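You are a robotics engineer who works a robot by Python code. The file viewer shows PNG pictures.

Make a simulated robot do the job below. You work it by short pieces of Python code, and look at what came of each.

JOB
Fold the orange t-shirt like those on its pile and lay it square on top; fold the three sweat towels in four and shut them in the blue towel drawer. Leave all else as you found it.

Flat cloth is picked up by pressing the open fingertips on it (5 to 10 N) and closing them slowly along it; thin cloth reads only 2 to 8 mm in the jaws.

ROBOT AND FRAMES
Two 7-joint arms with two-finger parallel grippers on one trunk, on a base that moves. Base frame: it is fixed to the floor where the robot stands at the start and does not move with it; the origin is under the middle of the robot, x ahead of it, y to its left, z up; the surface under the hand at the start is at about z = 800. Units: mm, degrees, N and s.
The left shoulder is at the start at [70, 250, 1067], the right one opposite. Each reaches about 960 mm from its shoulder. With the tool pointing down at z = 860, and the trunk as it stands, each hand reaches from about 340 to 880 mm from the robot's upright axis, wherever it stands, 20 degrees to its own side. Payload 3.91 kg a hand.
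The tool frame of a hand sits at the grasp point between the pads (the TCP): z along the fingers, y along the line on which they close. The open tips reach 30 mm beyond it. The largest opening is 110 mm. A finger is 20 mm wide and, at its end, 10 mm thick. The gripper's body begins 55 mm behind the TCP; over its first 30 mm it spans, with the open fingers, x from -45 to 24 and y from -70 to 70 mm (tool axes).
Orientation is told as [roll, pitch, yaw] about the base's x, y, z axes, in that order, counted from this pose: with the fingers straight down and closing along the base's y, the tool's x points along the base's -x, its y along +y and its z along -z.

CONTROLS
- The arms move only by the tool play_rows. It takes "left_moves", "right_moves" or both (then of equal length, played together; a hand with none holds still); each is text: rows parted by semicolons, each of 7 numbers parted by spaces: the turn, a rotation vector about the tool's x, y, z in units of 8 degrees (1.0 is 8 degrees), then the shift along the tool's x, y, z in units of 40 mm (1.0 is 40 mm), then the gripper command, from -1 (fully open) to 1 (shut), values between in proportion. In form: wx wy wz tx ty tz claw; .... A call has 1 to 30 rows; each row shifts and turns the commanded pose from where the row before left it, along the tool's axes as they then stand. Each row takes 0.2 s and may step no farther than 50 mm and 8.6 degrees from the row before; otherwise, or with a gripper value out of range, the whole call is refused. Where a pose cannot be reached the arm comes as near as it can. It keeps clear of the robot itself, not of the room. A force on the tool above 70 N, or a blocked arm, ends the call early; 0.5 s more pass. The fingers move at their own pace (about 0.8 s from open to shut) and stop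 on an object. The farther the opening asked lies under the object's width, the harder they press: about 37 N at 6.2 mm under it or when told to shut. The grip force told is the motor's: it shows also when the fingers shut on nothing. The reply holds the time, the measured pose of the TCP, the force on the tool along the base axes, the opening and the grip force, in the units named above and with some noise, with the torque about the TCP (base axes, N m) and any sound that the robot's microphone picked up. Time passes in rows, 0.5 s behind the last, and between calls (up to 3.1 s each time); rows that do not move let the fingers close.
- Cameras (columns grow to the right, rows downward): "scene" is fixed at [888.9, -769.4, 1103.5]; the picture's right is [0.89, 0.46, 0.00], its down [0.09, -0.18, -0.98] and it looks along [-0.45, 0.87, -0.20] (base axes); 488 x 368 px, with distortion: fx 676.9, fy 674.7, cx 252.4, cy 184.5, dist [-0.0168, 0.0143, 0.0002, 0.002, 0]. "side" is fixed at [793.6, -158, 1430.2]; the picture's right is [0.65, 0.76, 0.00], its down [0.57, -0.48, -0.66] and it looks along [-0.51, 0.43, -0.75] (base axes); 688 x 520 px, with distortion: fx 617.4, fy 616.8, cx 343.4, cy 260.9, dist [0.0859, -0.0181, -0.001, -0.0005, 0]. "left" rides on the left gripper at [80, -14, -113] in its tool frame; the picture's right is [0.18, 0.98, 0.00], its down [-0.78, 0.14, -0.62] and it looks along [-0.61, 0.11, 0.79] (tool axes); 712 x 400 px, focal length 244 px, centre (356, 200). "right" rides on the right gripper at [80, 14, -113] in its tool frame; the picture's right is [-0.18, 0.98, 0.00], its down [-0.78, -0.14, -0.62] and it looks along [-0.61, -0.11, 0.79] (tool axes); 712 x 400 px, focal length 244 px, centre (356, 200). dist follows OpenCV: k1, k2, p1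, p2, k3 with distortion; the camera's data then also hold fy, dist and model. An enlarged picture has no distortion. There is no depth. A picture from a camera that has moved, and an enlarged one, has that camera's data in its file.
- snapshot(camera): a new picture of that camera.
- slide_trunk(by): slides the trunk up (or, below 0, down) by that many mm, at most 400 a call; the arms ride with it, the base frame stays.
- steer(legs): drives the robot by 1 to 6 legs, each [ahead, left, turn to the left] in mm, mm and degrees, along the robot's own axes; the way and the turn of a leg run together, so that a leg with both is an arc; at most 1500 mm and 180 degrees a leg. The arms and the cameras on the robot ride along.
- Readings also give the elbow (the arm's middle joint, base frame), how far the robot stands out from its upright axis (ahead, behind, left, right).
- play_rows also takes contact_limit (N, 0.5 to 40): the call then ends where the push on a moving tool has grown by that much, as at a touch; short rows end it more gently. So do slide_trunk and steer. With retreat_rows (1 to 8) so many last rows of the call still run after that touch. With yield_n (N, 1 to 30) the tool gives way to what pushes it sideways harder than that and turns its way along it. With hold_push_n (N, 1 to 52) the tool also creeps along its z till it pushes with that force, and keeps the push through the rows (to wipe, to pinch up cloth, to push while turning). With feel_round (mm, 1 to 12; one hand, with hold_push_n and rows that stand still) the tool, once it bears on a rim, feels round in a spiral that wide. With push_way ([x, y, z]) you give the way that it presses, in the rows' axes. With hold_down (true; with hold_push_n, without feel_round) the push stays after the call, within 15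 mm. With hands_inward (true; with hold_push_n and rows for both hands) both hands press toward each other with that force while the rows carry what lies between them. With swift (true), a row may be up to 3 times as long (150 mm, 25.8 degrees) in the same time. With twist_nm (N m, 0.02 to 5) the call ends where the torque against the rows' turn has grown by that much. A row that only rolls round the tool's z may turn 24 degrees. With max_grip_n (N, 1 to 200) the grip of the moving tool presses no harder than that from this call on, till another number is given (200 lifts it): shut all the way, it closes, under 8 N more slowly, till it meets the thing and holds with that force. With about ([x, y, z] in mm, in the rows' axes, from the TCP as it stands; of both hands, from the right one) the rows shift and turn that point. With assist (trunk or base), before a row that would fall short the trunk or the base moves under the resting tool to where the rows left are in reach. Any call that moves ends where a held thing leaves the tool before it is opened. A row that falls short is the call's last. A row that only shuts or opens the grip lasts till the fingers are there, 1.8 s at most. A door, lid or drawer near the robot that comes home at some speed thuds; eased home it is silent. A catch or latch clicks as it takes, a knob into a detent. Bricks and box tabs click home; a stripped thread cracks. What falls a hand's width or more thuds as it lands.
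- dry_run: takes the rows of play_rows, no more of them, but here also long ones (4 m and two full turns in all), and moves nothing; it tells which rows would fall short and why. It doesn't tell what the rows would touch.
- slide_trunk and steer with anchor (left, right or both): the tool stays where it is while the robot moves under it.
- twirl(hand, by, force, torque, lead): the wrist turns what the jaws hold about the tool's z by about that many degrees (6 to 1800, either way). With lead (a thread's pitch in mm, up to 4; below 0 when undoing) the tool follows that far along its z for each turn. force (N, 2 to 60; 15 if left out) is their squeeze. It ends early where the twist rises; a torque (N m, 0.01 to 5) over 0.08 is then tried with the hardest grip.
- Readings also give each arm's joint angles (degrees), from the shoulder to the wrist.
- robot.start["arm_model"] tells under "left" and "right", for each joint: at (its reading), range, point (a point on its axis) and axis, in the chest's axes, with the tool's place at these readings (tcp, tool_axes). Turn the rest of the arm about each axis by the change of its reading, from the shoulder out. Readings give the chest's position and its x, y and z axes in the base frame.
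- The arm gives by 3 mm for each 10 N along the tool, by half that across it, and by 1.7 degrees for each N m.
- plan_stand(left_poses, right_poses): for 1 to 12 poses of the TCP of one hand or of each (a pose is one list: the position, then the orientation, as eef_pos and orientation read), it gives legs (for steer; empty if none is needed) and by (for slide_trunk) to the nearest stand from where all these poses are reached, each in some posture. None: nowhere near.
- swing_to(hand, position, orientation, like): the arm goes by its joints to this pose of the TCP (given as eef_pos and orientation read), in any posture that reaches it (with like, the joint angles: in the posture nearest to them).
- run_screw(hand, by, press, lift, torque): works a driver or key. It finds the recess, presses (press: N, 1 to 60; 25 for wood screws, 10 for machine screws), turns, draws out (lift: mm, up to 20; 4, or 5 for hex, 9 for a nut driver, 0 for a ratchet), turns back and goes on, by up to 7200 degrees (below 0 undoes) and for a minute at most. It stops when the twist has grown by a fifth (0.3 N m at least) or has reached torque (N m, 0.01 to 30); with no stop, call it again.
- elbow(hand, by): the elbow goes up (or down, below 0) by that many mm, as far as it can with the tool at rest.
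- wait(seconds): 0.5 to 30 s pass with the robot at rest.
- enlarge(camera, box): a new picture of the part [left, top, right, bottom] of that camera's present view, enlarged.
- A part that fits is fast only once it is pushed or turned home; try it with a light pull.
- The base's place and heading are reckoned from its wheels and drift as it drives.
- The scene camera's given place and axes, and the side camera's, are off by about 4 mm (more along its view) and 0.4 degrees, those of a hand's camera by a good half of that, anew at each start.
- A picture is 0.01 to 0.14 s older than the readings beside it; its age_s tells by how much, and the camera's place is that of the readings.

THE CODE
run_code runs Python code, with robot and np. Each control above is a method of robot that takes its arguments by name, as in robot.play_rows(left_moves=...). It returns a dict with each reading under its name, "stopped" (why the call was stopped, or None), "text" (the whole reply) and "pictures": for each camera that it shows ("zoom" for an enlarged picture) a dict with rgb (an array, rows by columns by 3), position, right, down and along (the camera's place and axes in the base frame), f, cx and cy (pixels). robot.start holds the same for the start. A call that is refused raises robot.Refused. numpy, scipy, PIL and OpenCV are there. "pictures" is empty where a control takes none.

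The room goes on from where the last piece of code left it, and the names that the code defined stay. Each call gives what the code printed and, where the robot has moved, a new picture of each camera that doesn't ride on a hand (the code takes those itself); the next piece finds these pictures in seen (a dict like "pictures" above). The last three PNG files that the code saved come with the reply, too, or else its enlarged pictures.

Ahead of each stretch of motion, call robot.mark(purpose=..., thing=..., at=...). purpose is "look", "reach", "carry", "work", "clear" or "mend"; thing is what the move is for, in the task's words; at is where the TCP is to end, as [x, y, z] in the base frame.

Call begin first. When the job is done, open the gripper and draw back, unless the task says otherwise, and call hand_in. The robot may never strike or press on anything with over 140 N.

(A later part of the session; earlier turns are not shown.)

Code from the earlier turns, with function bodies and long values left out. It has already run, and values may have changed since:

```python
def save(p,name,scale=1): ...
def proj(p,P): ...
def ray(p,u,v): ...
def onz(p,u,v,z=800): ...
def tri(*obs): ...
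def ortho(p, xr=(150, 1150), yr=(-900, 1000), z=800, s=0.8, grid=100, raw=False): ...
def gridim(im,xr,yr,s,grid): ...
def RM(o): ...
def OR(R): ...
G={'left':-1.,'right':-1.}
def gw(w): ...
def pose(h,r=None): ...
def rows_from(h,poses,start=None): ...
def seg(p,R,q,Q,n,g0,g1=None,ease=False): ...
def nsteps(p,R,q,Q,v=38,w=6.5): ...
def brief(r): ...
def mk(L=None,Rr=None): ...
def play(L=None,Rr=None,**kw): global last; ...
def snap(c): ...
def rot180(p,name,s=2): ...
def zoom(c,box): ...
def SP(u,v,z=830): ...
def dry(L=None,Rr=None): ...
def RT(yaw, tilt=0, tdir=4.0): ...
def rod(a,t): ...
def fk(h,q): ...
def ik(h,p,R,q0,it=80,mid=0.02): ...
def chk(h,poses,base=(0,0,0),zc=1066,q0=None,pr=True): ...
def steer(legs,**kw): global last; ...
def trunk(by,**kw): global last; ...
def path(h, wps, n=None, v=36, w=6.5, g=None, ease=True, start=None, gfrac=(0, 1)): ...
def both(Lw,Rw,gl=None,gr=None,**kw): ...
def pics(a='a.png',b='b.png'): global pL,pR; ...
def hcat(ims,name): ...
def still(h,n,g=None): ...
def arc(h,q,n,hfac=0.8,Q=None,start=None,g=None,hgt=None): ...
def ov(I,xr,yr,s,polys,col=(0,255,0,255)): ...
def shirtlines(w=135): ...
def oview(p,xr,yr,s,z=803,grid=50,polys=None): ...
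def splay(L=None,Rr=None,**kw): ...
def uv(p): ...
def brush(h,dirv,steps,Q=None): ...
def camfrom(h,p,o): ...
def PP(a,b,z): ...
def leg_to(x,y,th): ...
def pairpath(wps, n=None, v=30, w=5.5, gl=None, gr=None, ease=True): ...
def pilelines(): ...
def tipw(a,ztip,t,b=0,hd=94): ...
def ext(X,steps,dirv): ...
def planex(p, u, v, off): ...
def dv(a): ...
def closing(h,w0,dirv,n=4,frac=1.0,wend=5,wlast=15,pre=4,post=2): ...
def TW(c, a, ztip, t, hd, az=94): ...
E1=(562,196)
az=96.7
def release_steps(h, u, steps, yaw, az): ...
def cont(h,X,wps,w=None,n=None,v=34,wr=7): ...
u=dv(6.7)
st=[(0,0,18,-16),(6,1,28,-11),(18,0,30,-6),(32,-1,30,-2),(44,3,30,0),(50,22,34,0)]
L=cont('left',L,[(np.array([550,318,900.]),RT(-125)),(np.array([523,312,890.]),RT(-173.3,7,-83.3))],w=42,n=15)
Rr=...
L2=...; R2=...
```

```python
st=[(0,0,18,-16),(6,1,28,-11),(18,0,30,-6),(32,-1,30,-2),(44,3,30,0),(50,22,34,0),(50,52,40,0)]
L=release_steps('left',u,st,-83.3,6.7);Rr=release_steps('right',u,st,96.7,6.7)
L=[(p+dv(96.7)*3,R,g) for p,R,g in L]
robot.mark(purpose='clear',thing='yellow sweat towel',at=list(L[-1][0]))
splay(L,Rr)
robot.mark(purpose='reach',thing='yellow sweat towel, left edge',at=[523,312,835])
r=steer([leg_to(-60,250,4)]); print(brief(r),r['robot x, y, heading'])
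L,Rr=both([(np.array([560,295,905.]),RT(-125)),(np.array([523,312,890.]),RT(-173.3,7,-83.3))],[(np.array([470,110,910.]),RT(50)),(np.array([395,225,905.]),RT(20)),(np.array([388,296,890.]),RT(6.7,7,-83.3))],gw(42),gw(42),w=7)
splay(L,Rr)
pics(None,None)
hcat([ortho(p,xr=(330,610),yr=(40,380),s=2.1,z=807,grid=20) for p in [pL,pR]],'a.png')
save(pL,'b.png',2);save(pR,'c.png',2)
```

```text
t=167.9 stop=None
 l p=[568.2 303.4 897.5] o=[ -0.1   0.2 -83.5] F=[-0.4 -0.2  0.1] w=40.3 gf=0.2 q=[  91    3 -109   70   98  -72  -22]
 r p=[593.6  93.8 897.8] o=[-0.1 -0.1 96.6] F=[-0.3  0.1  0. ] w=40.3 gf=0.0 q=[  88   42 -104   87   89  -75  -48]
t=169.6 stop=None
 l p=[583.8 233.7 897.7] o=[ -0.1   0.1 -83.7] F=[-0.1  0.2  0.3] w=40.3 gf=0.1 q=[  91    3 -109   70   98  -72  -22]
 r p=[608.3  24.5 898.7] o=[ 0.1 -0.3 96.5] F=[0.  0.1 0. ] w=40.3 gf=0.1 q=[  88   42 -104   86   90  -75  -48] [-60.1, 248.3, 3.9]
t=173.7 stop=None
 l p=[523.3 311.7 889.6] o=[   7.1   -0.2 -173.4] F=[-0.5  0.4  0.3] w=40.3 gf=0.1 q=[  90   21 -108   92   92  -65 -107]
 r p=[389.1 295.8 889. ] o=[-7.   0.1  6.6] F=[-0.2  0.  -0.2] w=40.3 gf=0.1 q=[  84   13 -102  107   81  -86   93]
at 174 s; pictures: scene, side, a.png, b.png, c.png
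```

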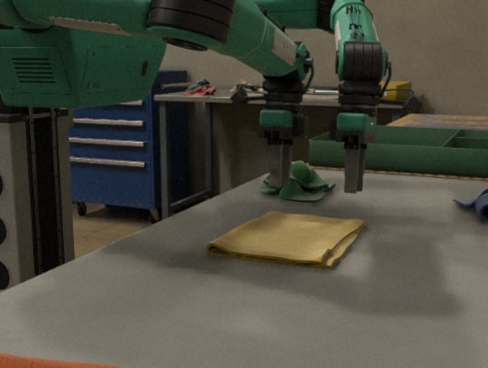

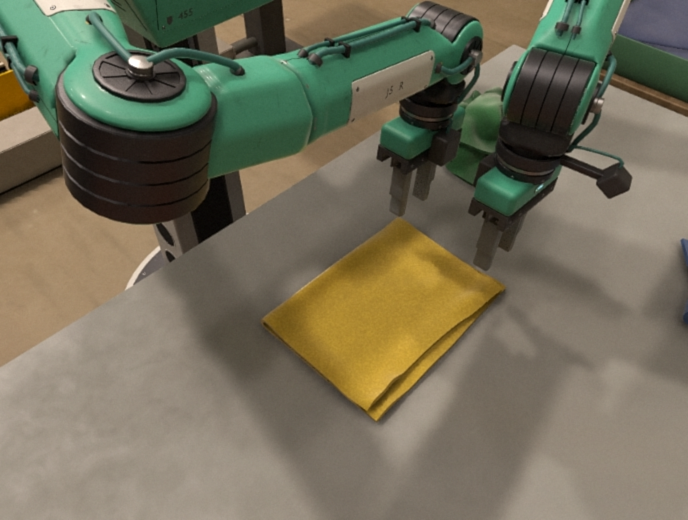

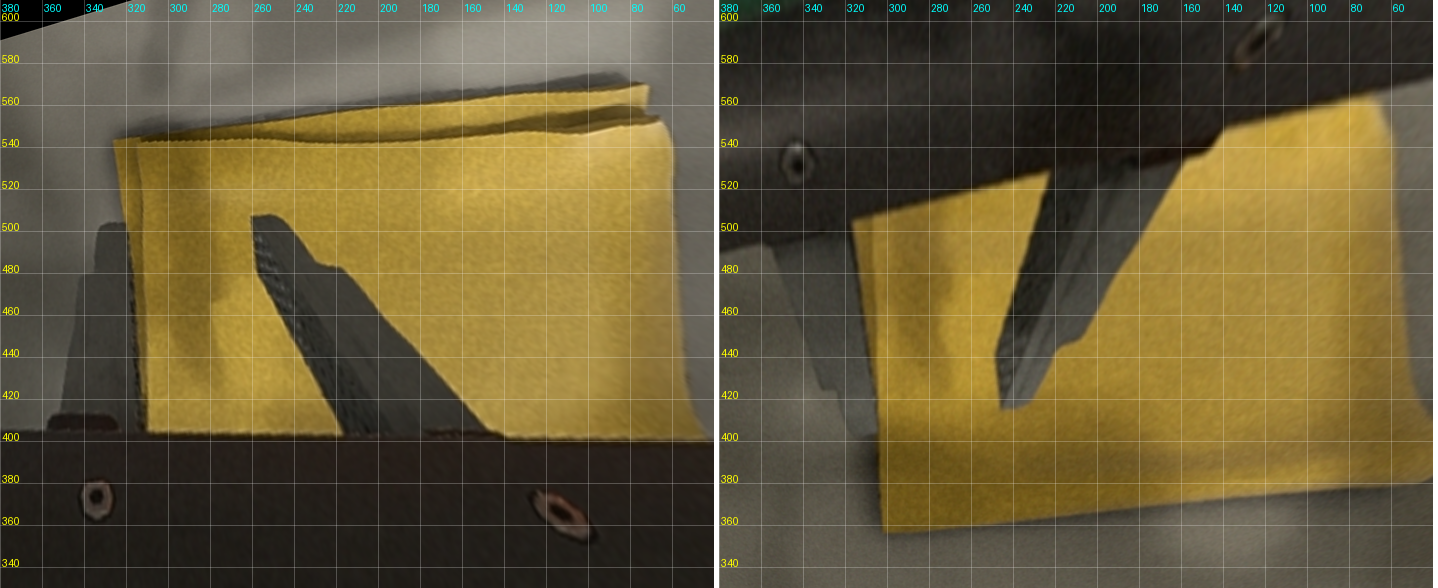

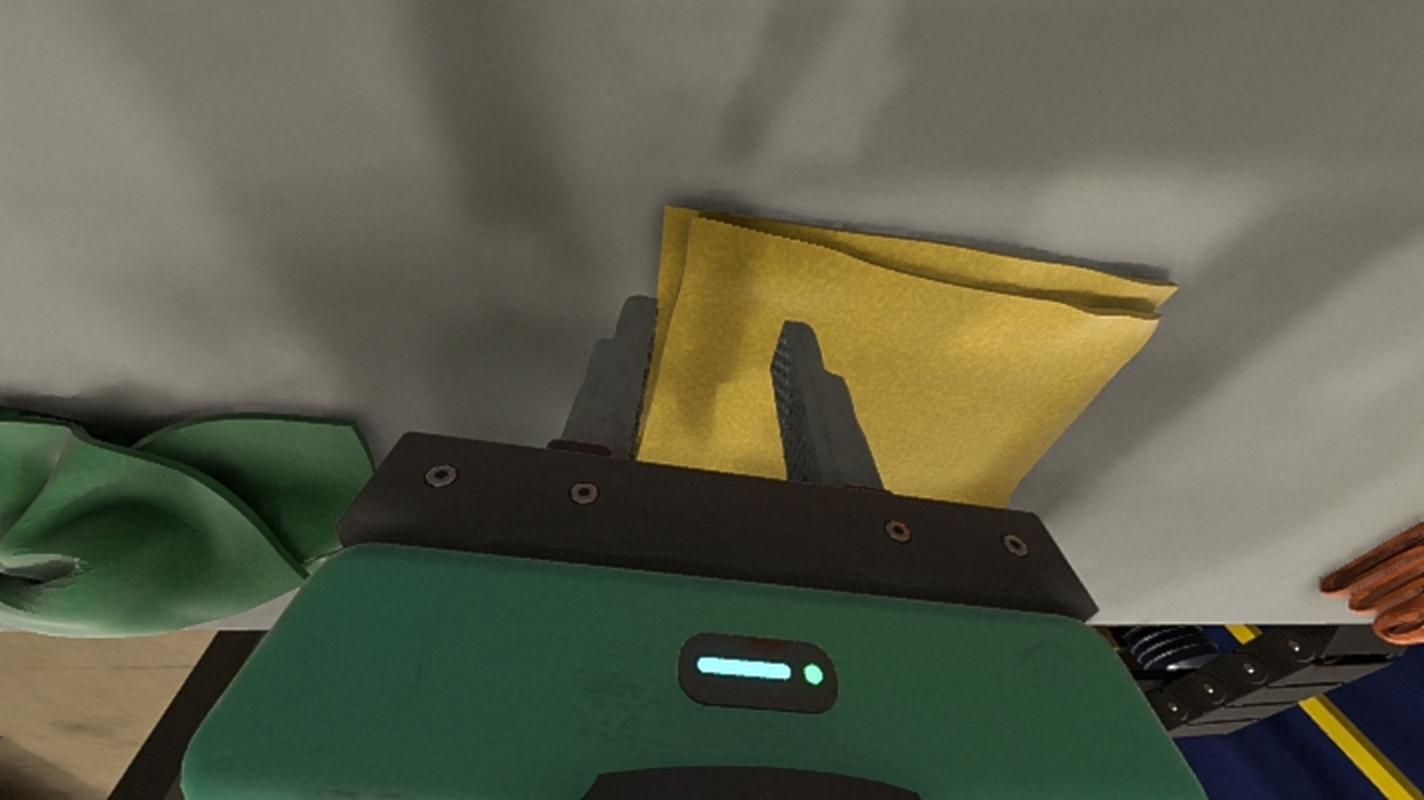

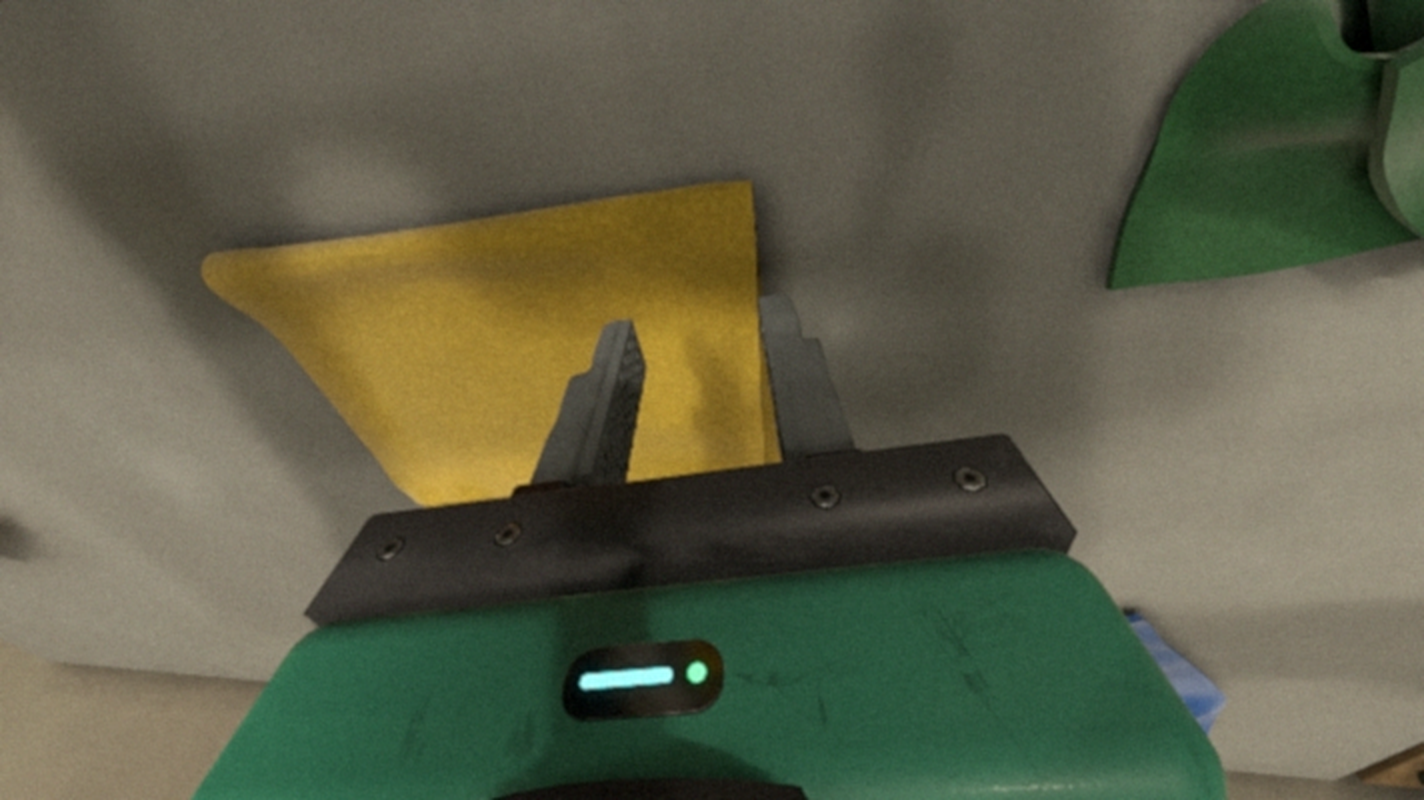

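```python
L,Rr=both([(np.array([521,312,838.]),RT(-173.3,7,-83.3))],[(np.array([386,293,835.]),RT(6.7,7,-83.3))],v=18)
splay(L,Rr)
robot.mark(purpose='work',thing='yellow sweat towel, fold in four',at=[545,100,850])
splay(closing('left',40,dv(-83.3),wend=7,wlast=17),closing('right',40,dv(-83.3),wend=7,wlast=17),hold_push_n=7)
pics(None,None)
save(zoom('left',[250,70,490,230]),'a.png',2);save(zoom('right',[230,70,470,230]),'b.png',2)
```

```text
t=174.9 stop=None
 l p=[520.9 311.2 837.5] o=[ 6.900e+00  1.000e-01 -1.734e+02] F=[-0.5  0.5  0.9] w=40.3 gf=0.1 q=[  86   19 -110   90   88  -62 -106]
 r p=[385.9 292.1 835. ] o=[-6.9  0.1  6.6] F=[0.2 0.5 0.9] w=40.3 gf=0.1 q=[  80   13 -106  105   76  -82   92]
t=182.3 stop=None
 l p=[522.8 293.7 836. ] o=[ 7.200e+00  1.000e-01 -1.734e+02] F=[-1.6 -1.   7.1] w=5.8 gf=26.5 q=[  85   17 -110   88   88  -62 -106]
 r p=[388.  275.8 831.7] o=[-7.1 -0.2  6.8] F=[0.9 0.6 6.7] w=7.7 gf=7.2 q=[  80   15 -107  106   74  -81   92]
at 182 s; pictures: scene, side, a.png, b.png
```

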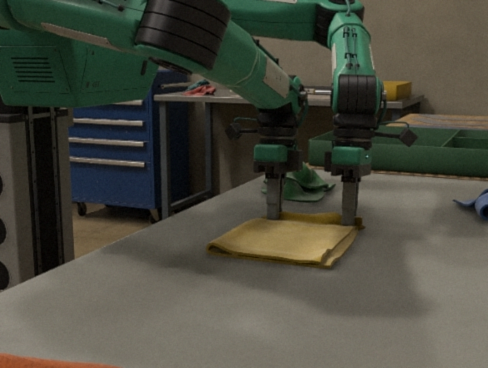

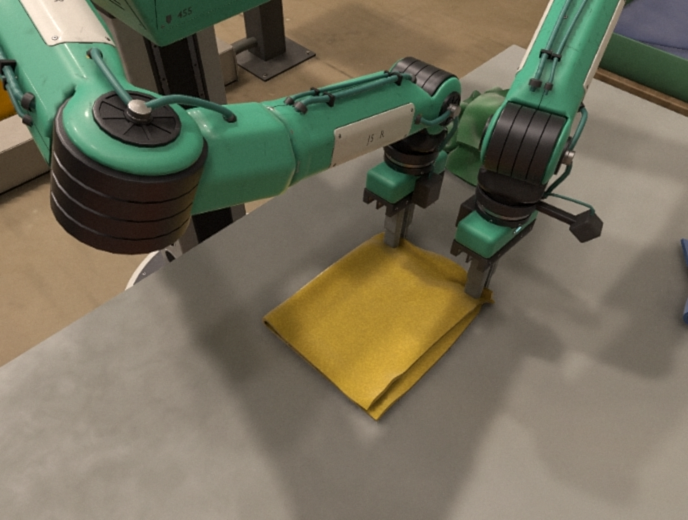

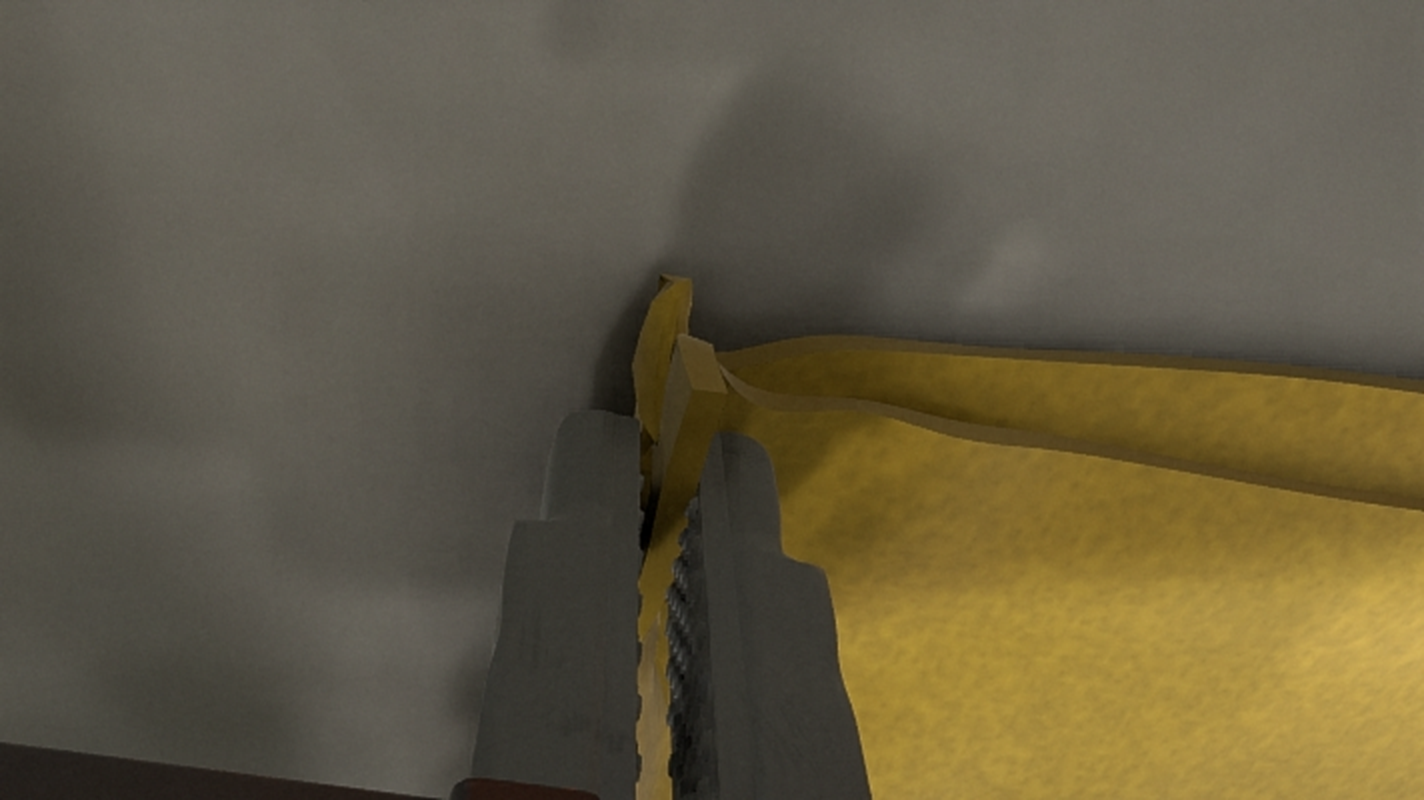

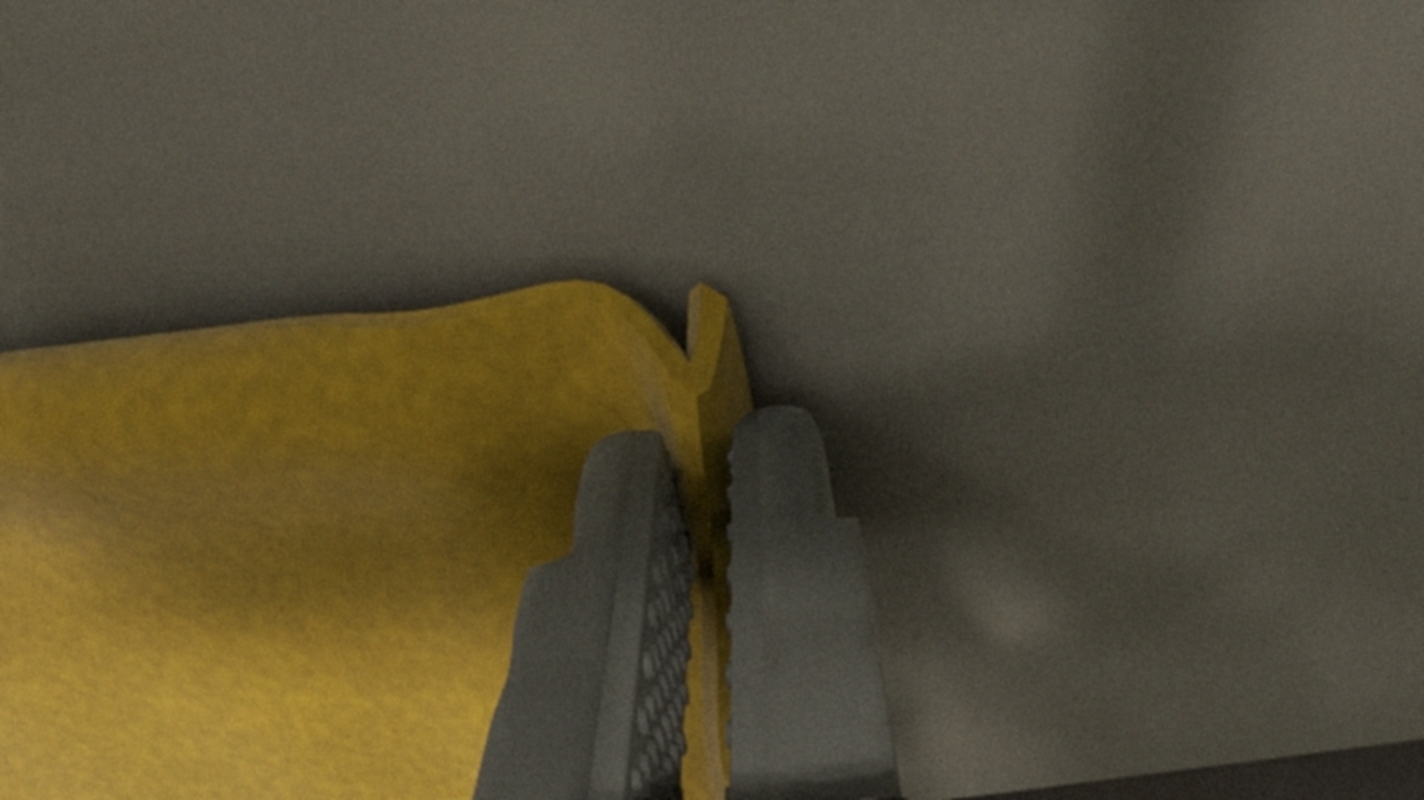

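```python
def tiparc(h,travel,dirv,zend,Q,n,hfac=0.8):
    p,R=pose(h); tip=p+R[:,2]*30; q=tip+np.array(dirv)*travel; q[2]=zend
    return [(t-Rr_[:,2]*30,Rr_,g) for t,Rr_,g in arc(h,q,n,hfac=hfac,Q=Q,start=(tip,R))]
d=dv(-83.3)
L=tiparc('left',192,d,825,RT(-173.3,-15,-83.3),14);Rr=tiparc('right',187,d,823,RT(6.7,-15,-83.3),14)
splay(L,Rr)
pics(None,None)
save(zoom('left',[220,60,560,240]),'a.png',2);save(zoom('right',[160,60,500,240]),'b.png',2);save(zoom('scene',[180,170,400,290]),'c.png',2.5)
```

```text
Traceback (most recent call last):
  File "code59", line 7, in <module>
    splay(L,Rr)
    ~~~~~^^^^^^
  File "code28", line 5, in splay
    raise RuntimeError(t)
RuntimeError: left hand would fall short: row 14 (row 14: joint 2 at its end (1 is at the shoulder); short by 6.0 mm and 1.0 degrees; the last pose is in reach with the trunk moved by -50.0 mm; with assist the robot looks for a place from which the rows are in reach)
at 182 s; pictures: scene, side
```

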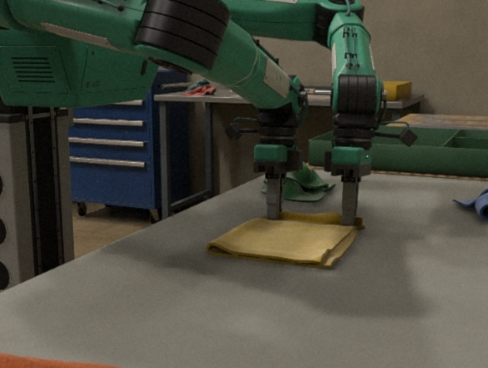

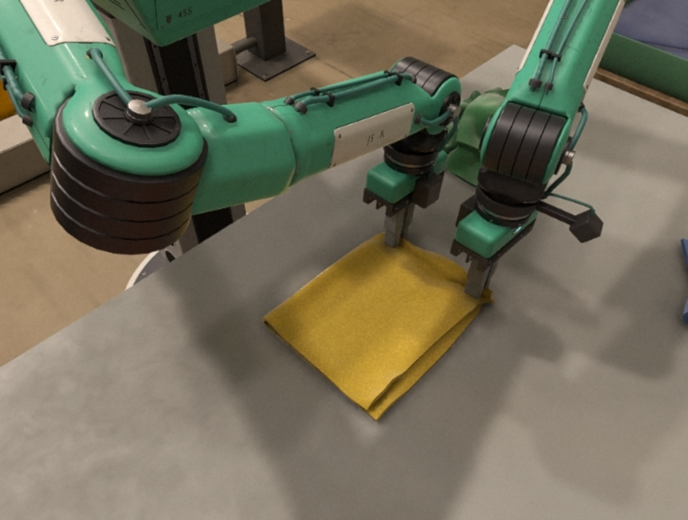

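```python
L=tiparc('left',192,d,825,RT(-173.3,-6,-83.3),14);Rr=tiparc('right',187,d,823,RT(6.7,-6,-83.3),14)
splay(L,Rr)
pics(None,None)
save(zoom('left',[220,60,560,240]),'a.png',2);save(zoom('right',[160,60,500,240]),'b.png',2);save(zoom('scene',[180,170,400,290]),'c.png',2.5)
```

```text
t=185.6 stop=None
 l p=[545.9  95.1 851.3] o=[  -6.1    0.3 -173.3] F=[-1.  -1.   0.8] w=5.4 gf=24.5 q=[  83  -18 -109   50   94  -78 -108]
 r p=[410.3  81.2 849.9] o=[6.  0.  6.7] F=[ 1.1 -0.3  2.7] w=7.7 gf=7.0 q=[  79   51 -104  120   74  -69   69]
at 186 s; pictures: scene, side, a.png, b.png, c.png
```

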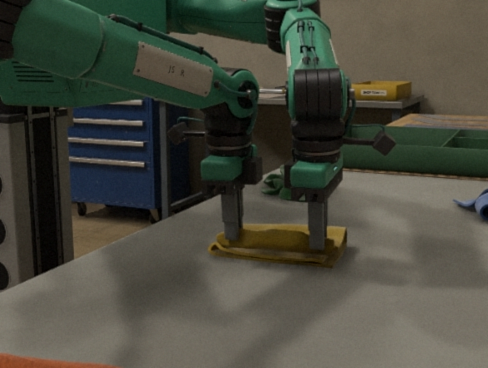

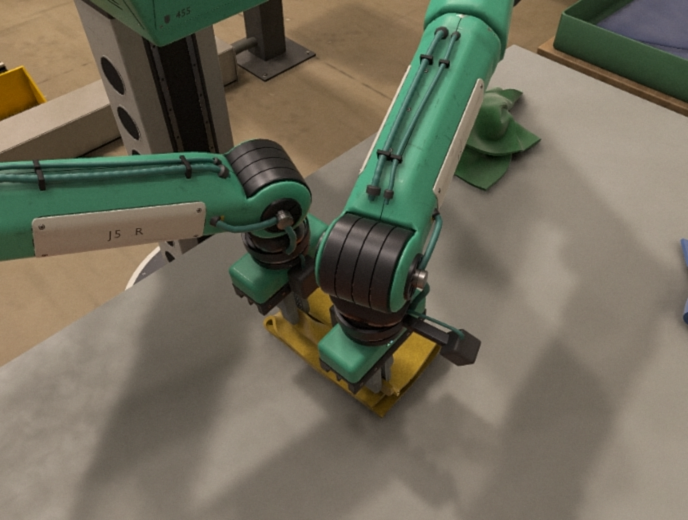

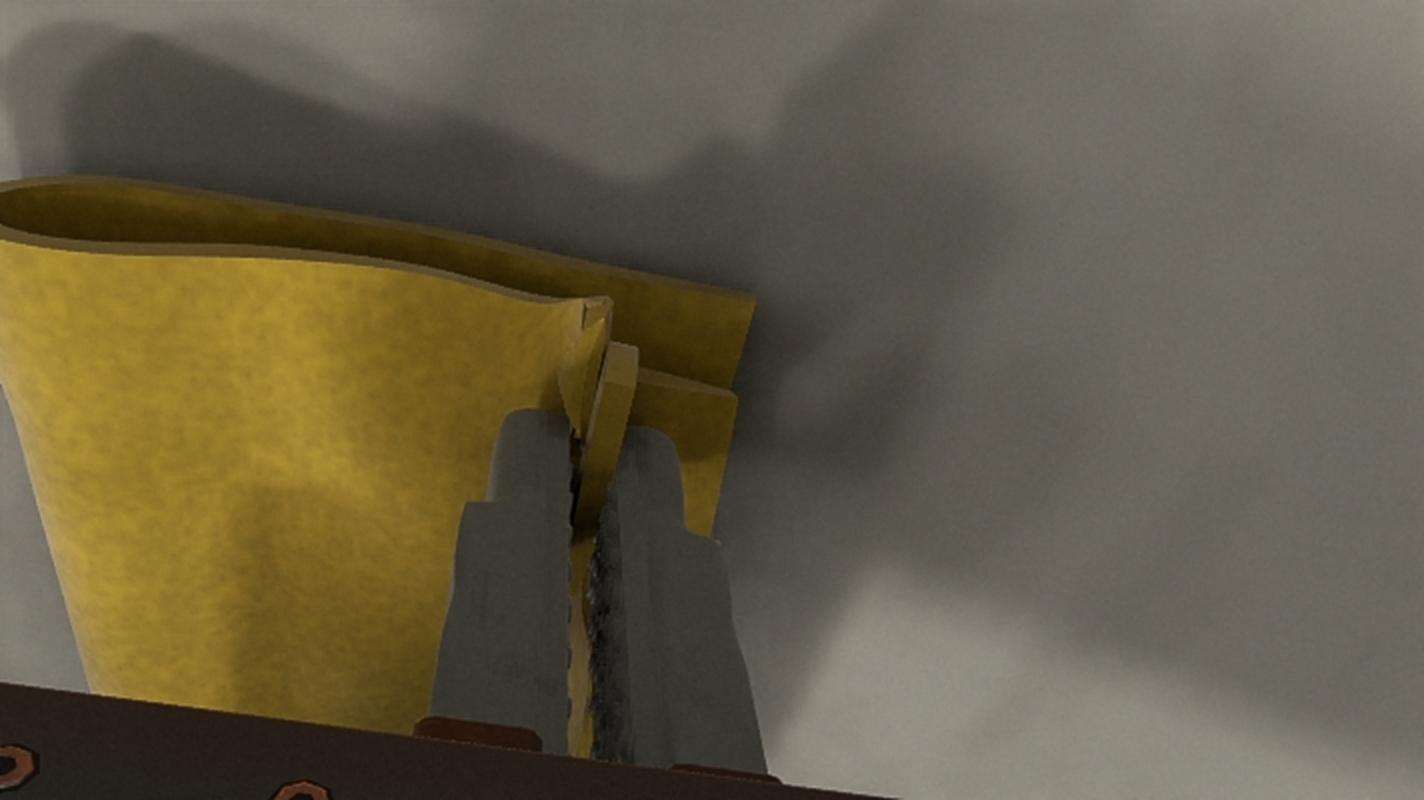

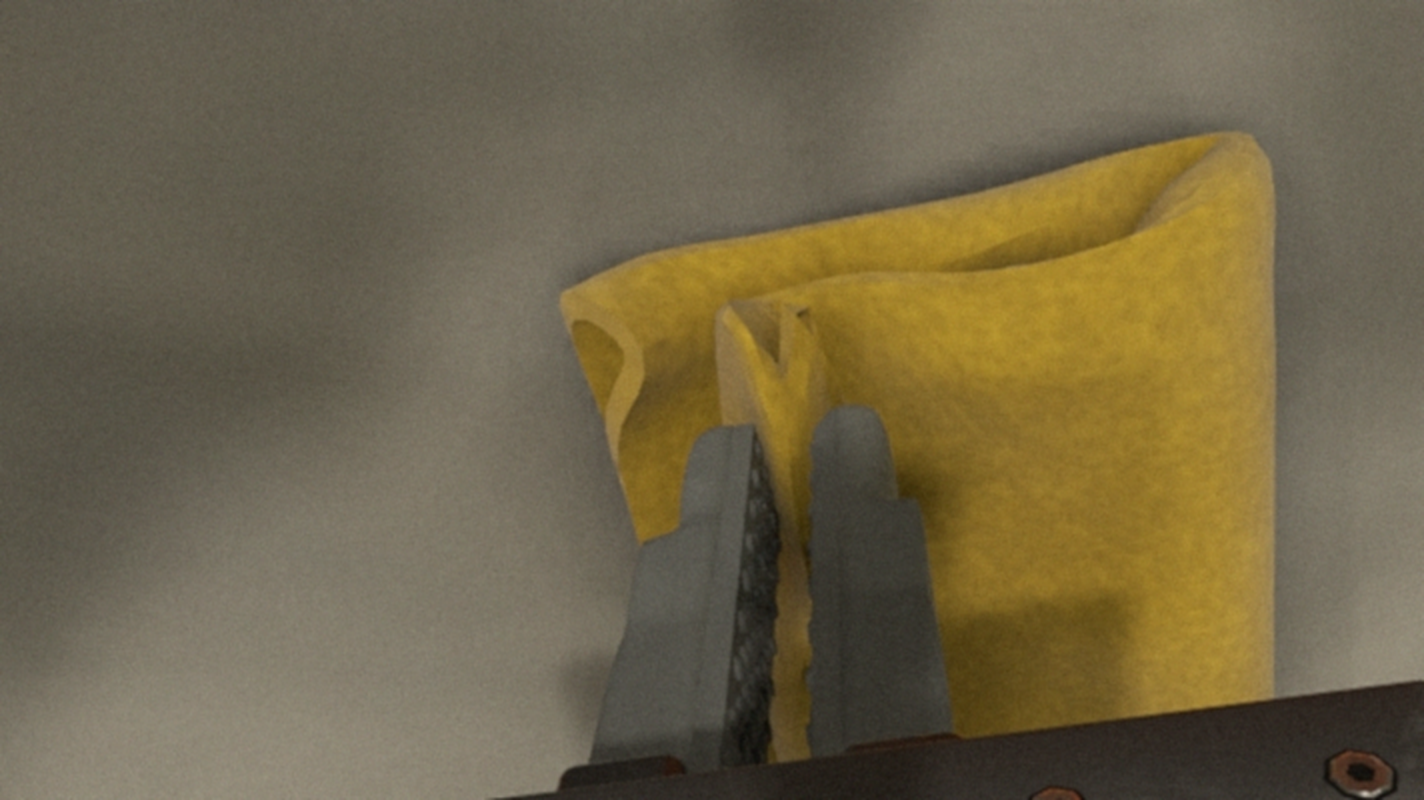

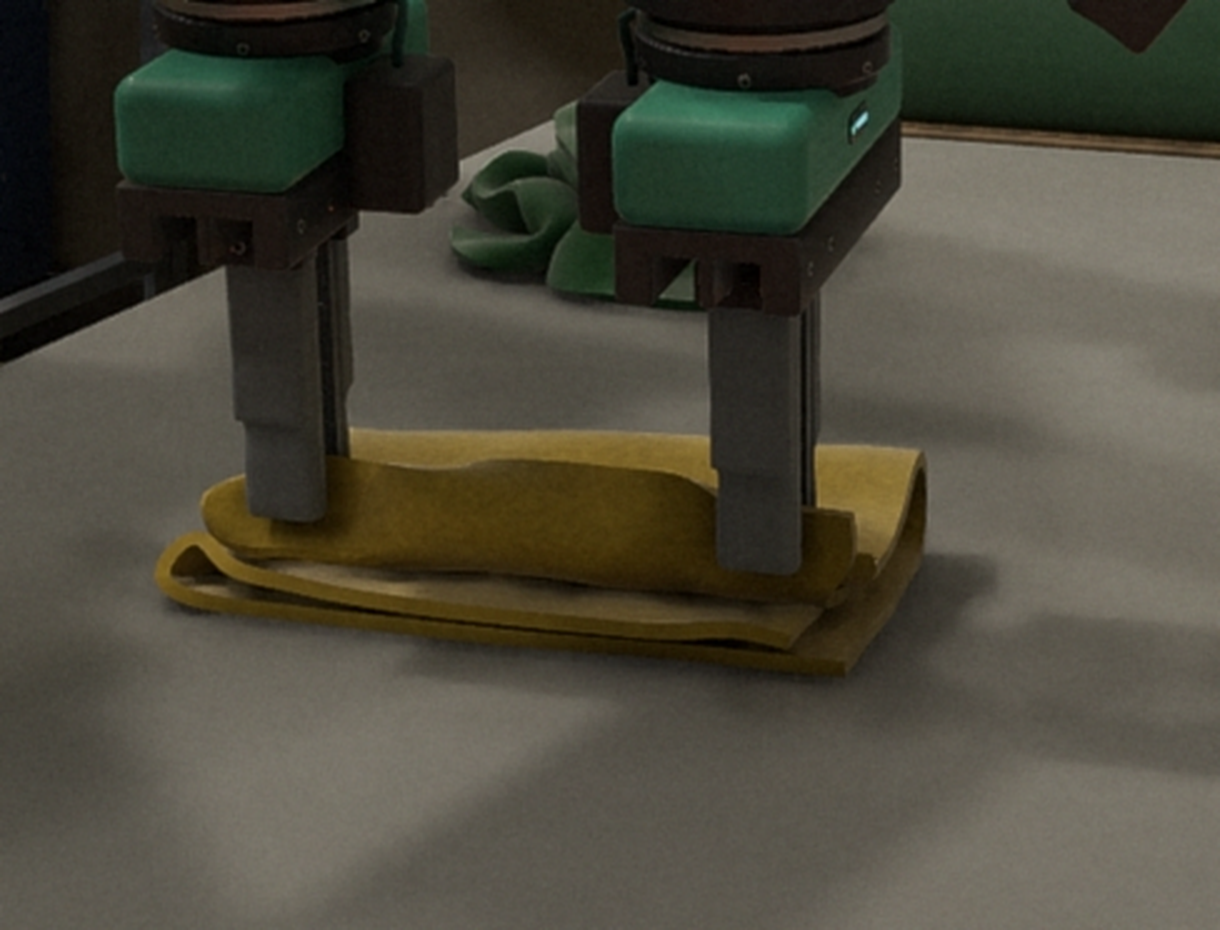

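```python
st=[(-3,2,None,-5),(-3,3,20,-4),(3,4,30,0),(15,4,30,4),(28,3,30,8),(40,5,30,11),(46,22,34,12),(40,55,40,10),(20,90,40,5)]
L=release_steps('left',d,st,-173.3,-83.3);Rr=release_steps('right',d,[(a,z+2,w,t) for a,z,w,t in st],6.7,-83.3)
robot.mark(purpose='clear',thing='yellow sweat towel',at=list(L[-1][0]))
splay(L,Rr)
pics(None,None)
hcat([ortho(p,xr=(340,620),yr=(0,240),s=2.6,z=815,grid=20) for p in [pL,pR]],'a.png')
save(zoom('scene',[180,170,400,290]),'c.png',2.5)
```

```text
t=187.9 stop=None
 l p=[549.1  82.  940.8] o=[   4.8   -0.3 -173.2] F=[-0.4  0.   0.2] w=40.0 gf=0.0 q=[  90  -12 -102   60   97  -75 -106]
 r p=[412.1  67.4 941.3] o=[-5.1  0.3  6.7] F=[ 0.3  0.2 -0.2] w=39.7 gf=0.0 q=[  90   50 -102  124   82  -85   73]
at 188 s; pictures: scene, side, a.png, c.png
```

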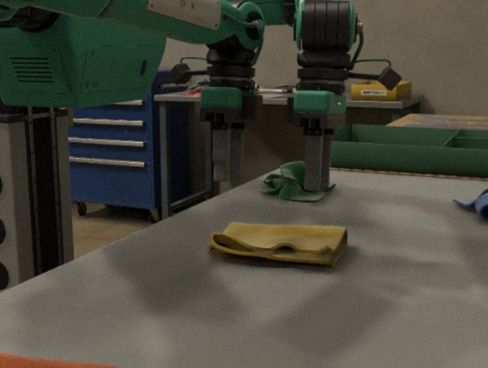

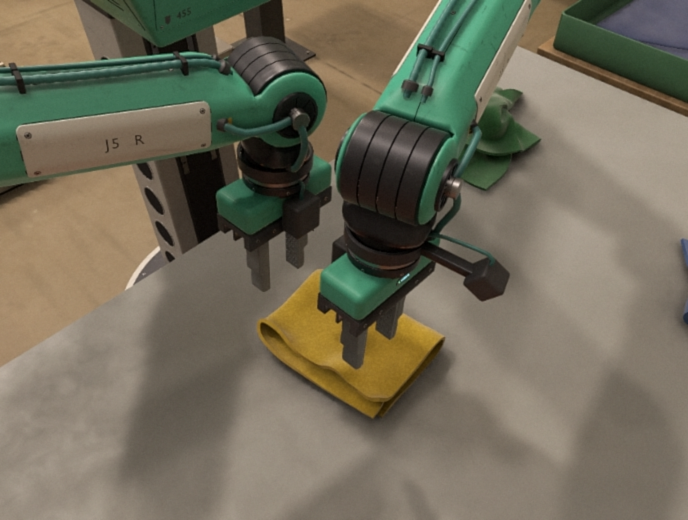

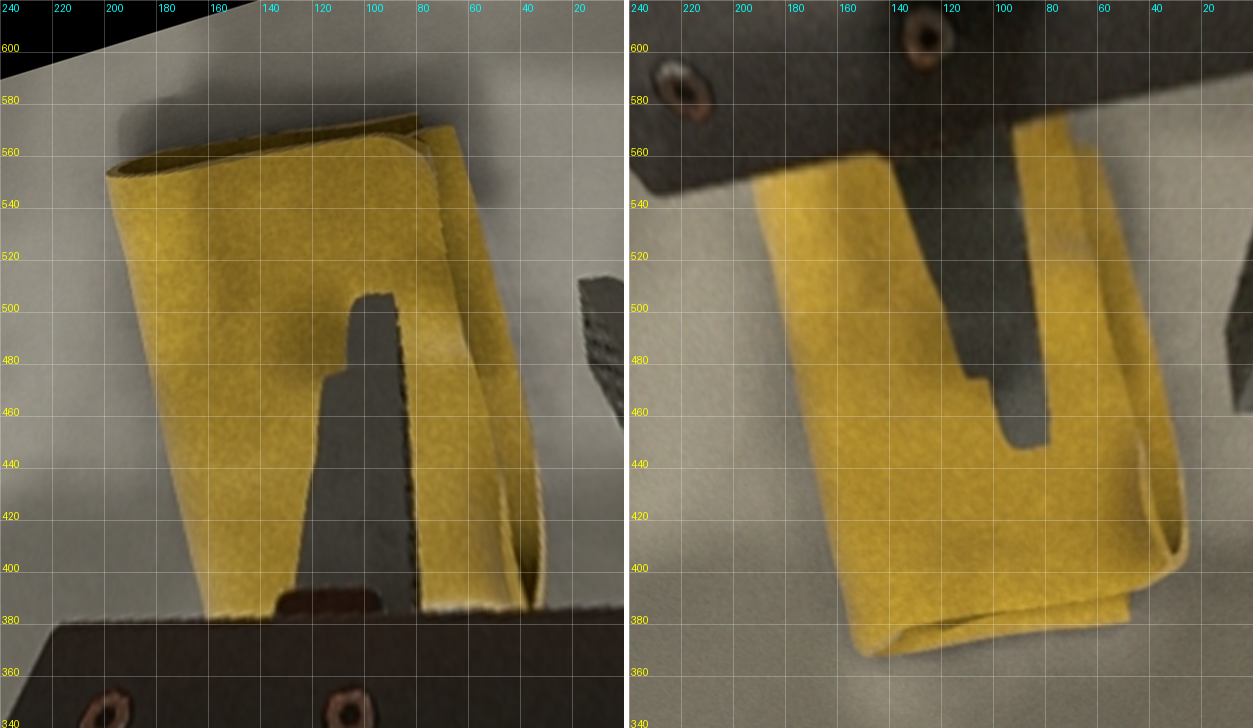

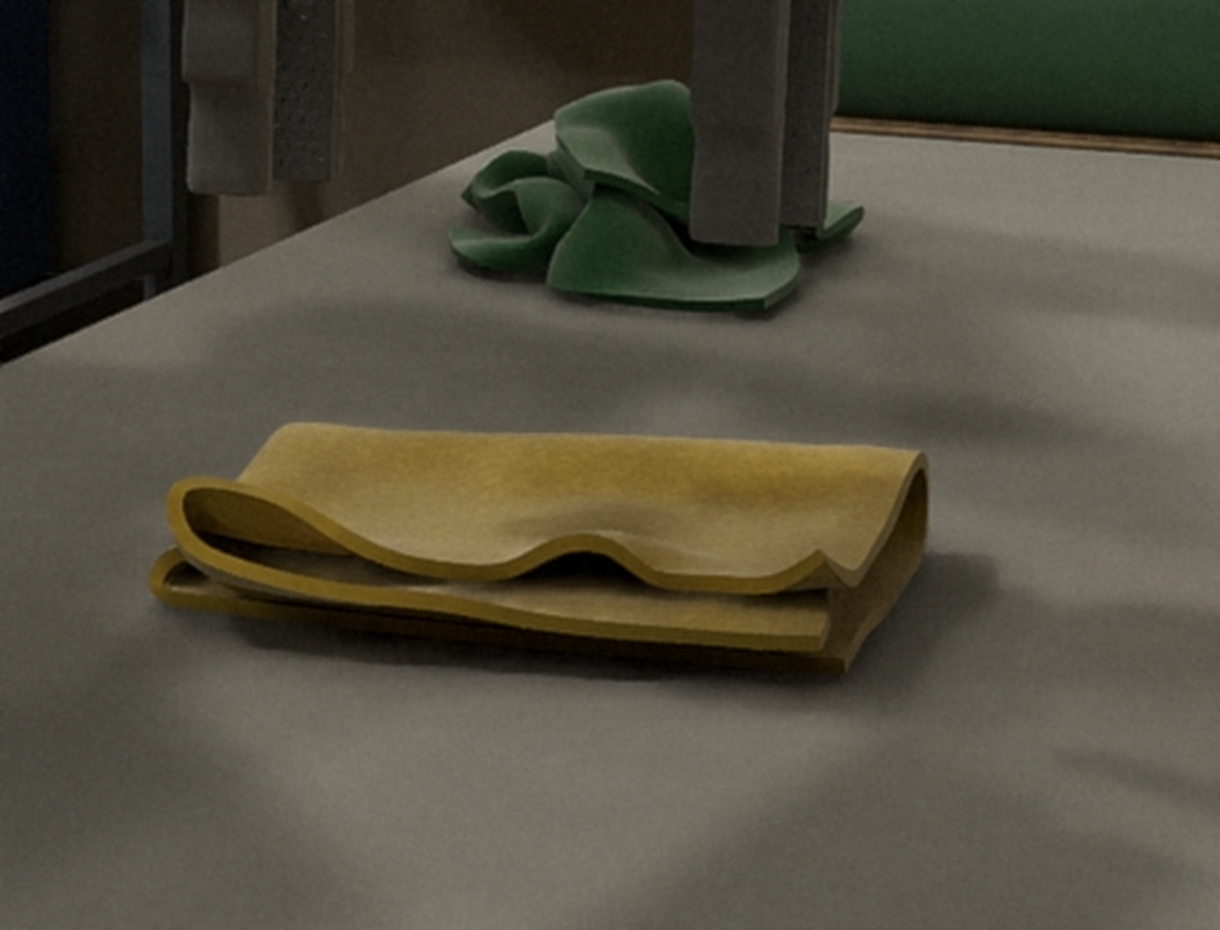

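```python
robot.mark(purpose='reach',thing='green sweat towel, two corners',at=[390,450,835])
r=steer([leg_to(-105,400,4)]); print(brief(r),r['robot x, y, heading'])
L,Rr=both([(np.array([450,450,980.]),RT(-170)),(np.array([400,600,975.]),RT(-150))],[(np.array([345,410,965.]),RT(75))],v=38)
splay(L,Rr)
pics(None,None)
gL1=zoom('left',[230,20,530,230]); gR1=zoom('right',[220,20,520,230])
save(gL1,'a.png',2);save(gR1,'b.png',2);save(pL,'c.png',2)
```

```text
t=189.7 stop=None
 l p=[504.5 233.7 941.4] o=[   4.8   -0.4 -173.1] F=[0.1 0.1 0.3] w=40.0 gf=0.0 q=[  90  -12 -102   60   97  -75 -106]
 r p=[367.3 218.8 941.7] o=[-5.2  0.2  6.8] F=[ 0.   0.6 -0.3] w=39.7 gf=0.2 q=[  90   50 -102  124   82  -85   73] [-104.6, 399.8, 3.6]
t=192.7 stop=None
 l p=[400.6 600.9 974. ] o=[ 1.000e-01  1.000e-01 -1.501e+02] F=[-0.2 -0.1  0. ] w=40.0 gf=0.1 q=[ 100   42 -108  114   92  -77  -83]
 r p=[345.5 410.7 964.9] o=[ 0.3  0.  74.9] F=[-0.1  0.1 -0.1] w=39.7 gf=0.1 q=[ 91  23 -98 116  87 -83  22]
at 193 s; pictures: scene, side, a.png, b.png, c.png
```

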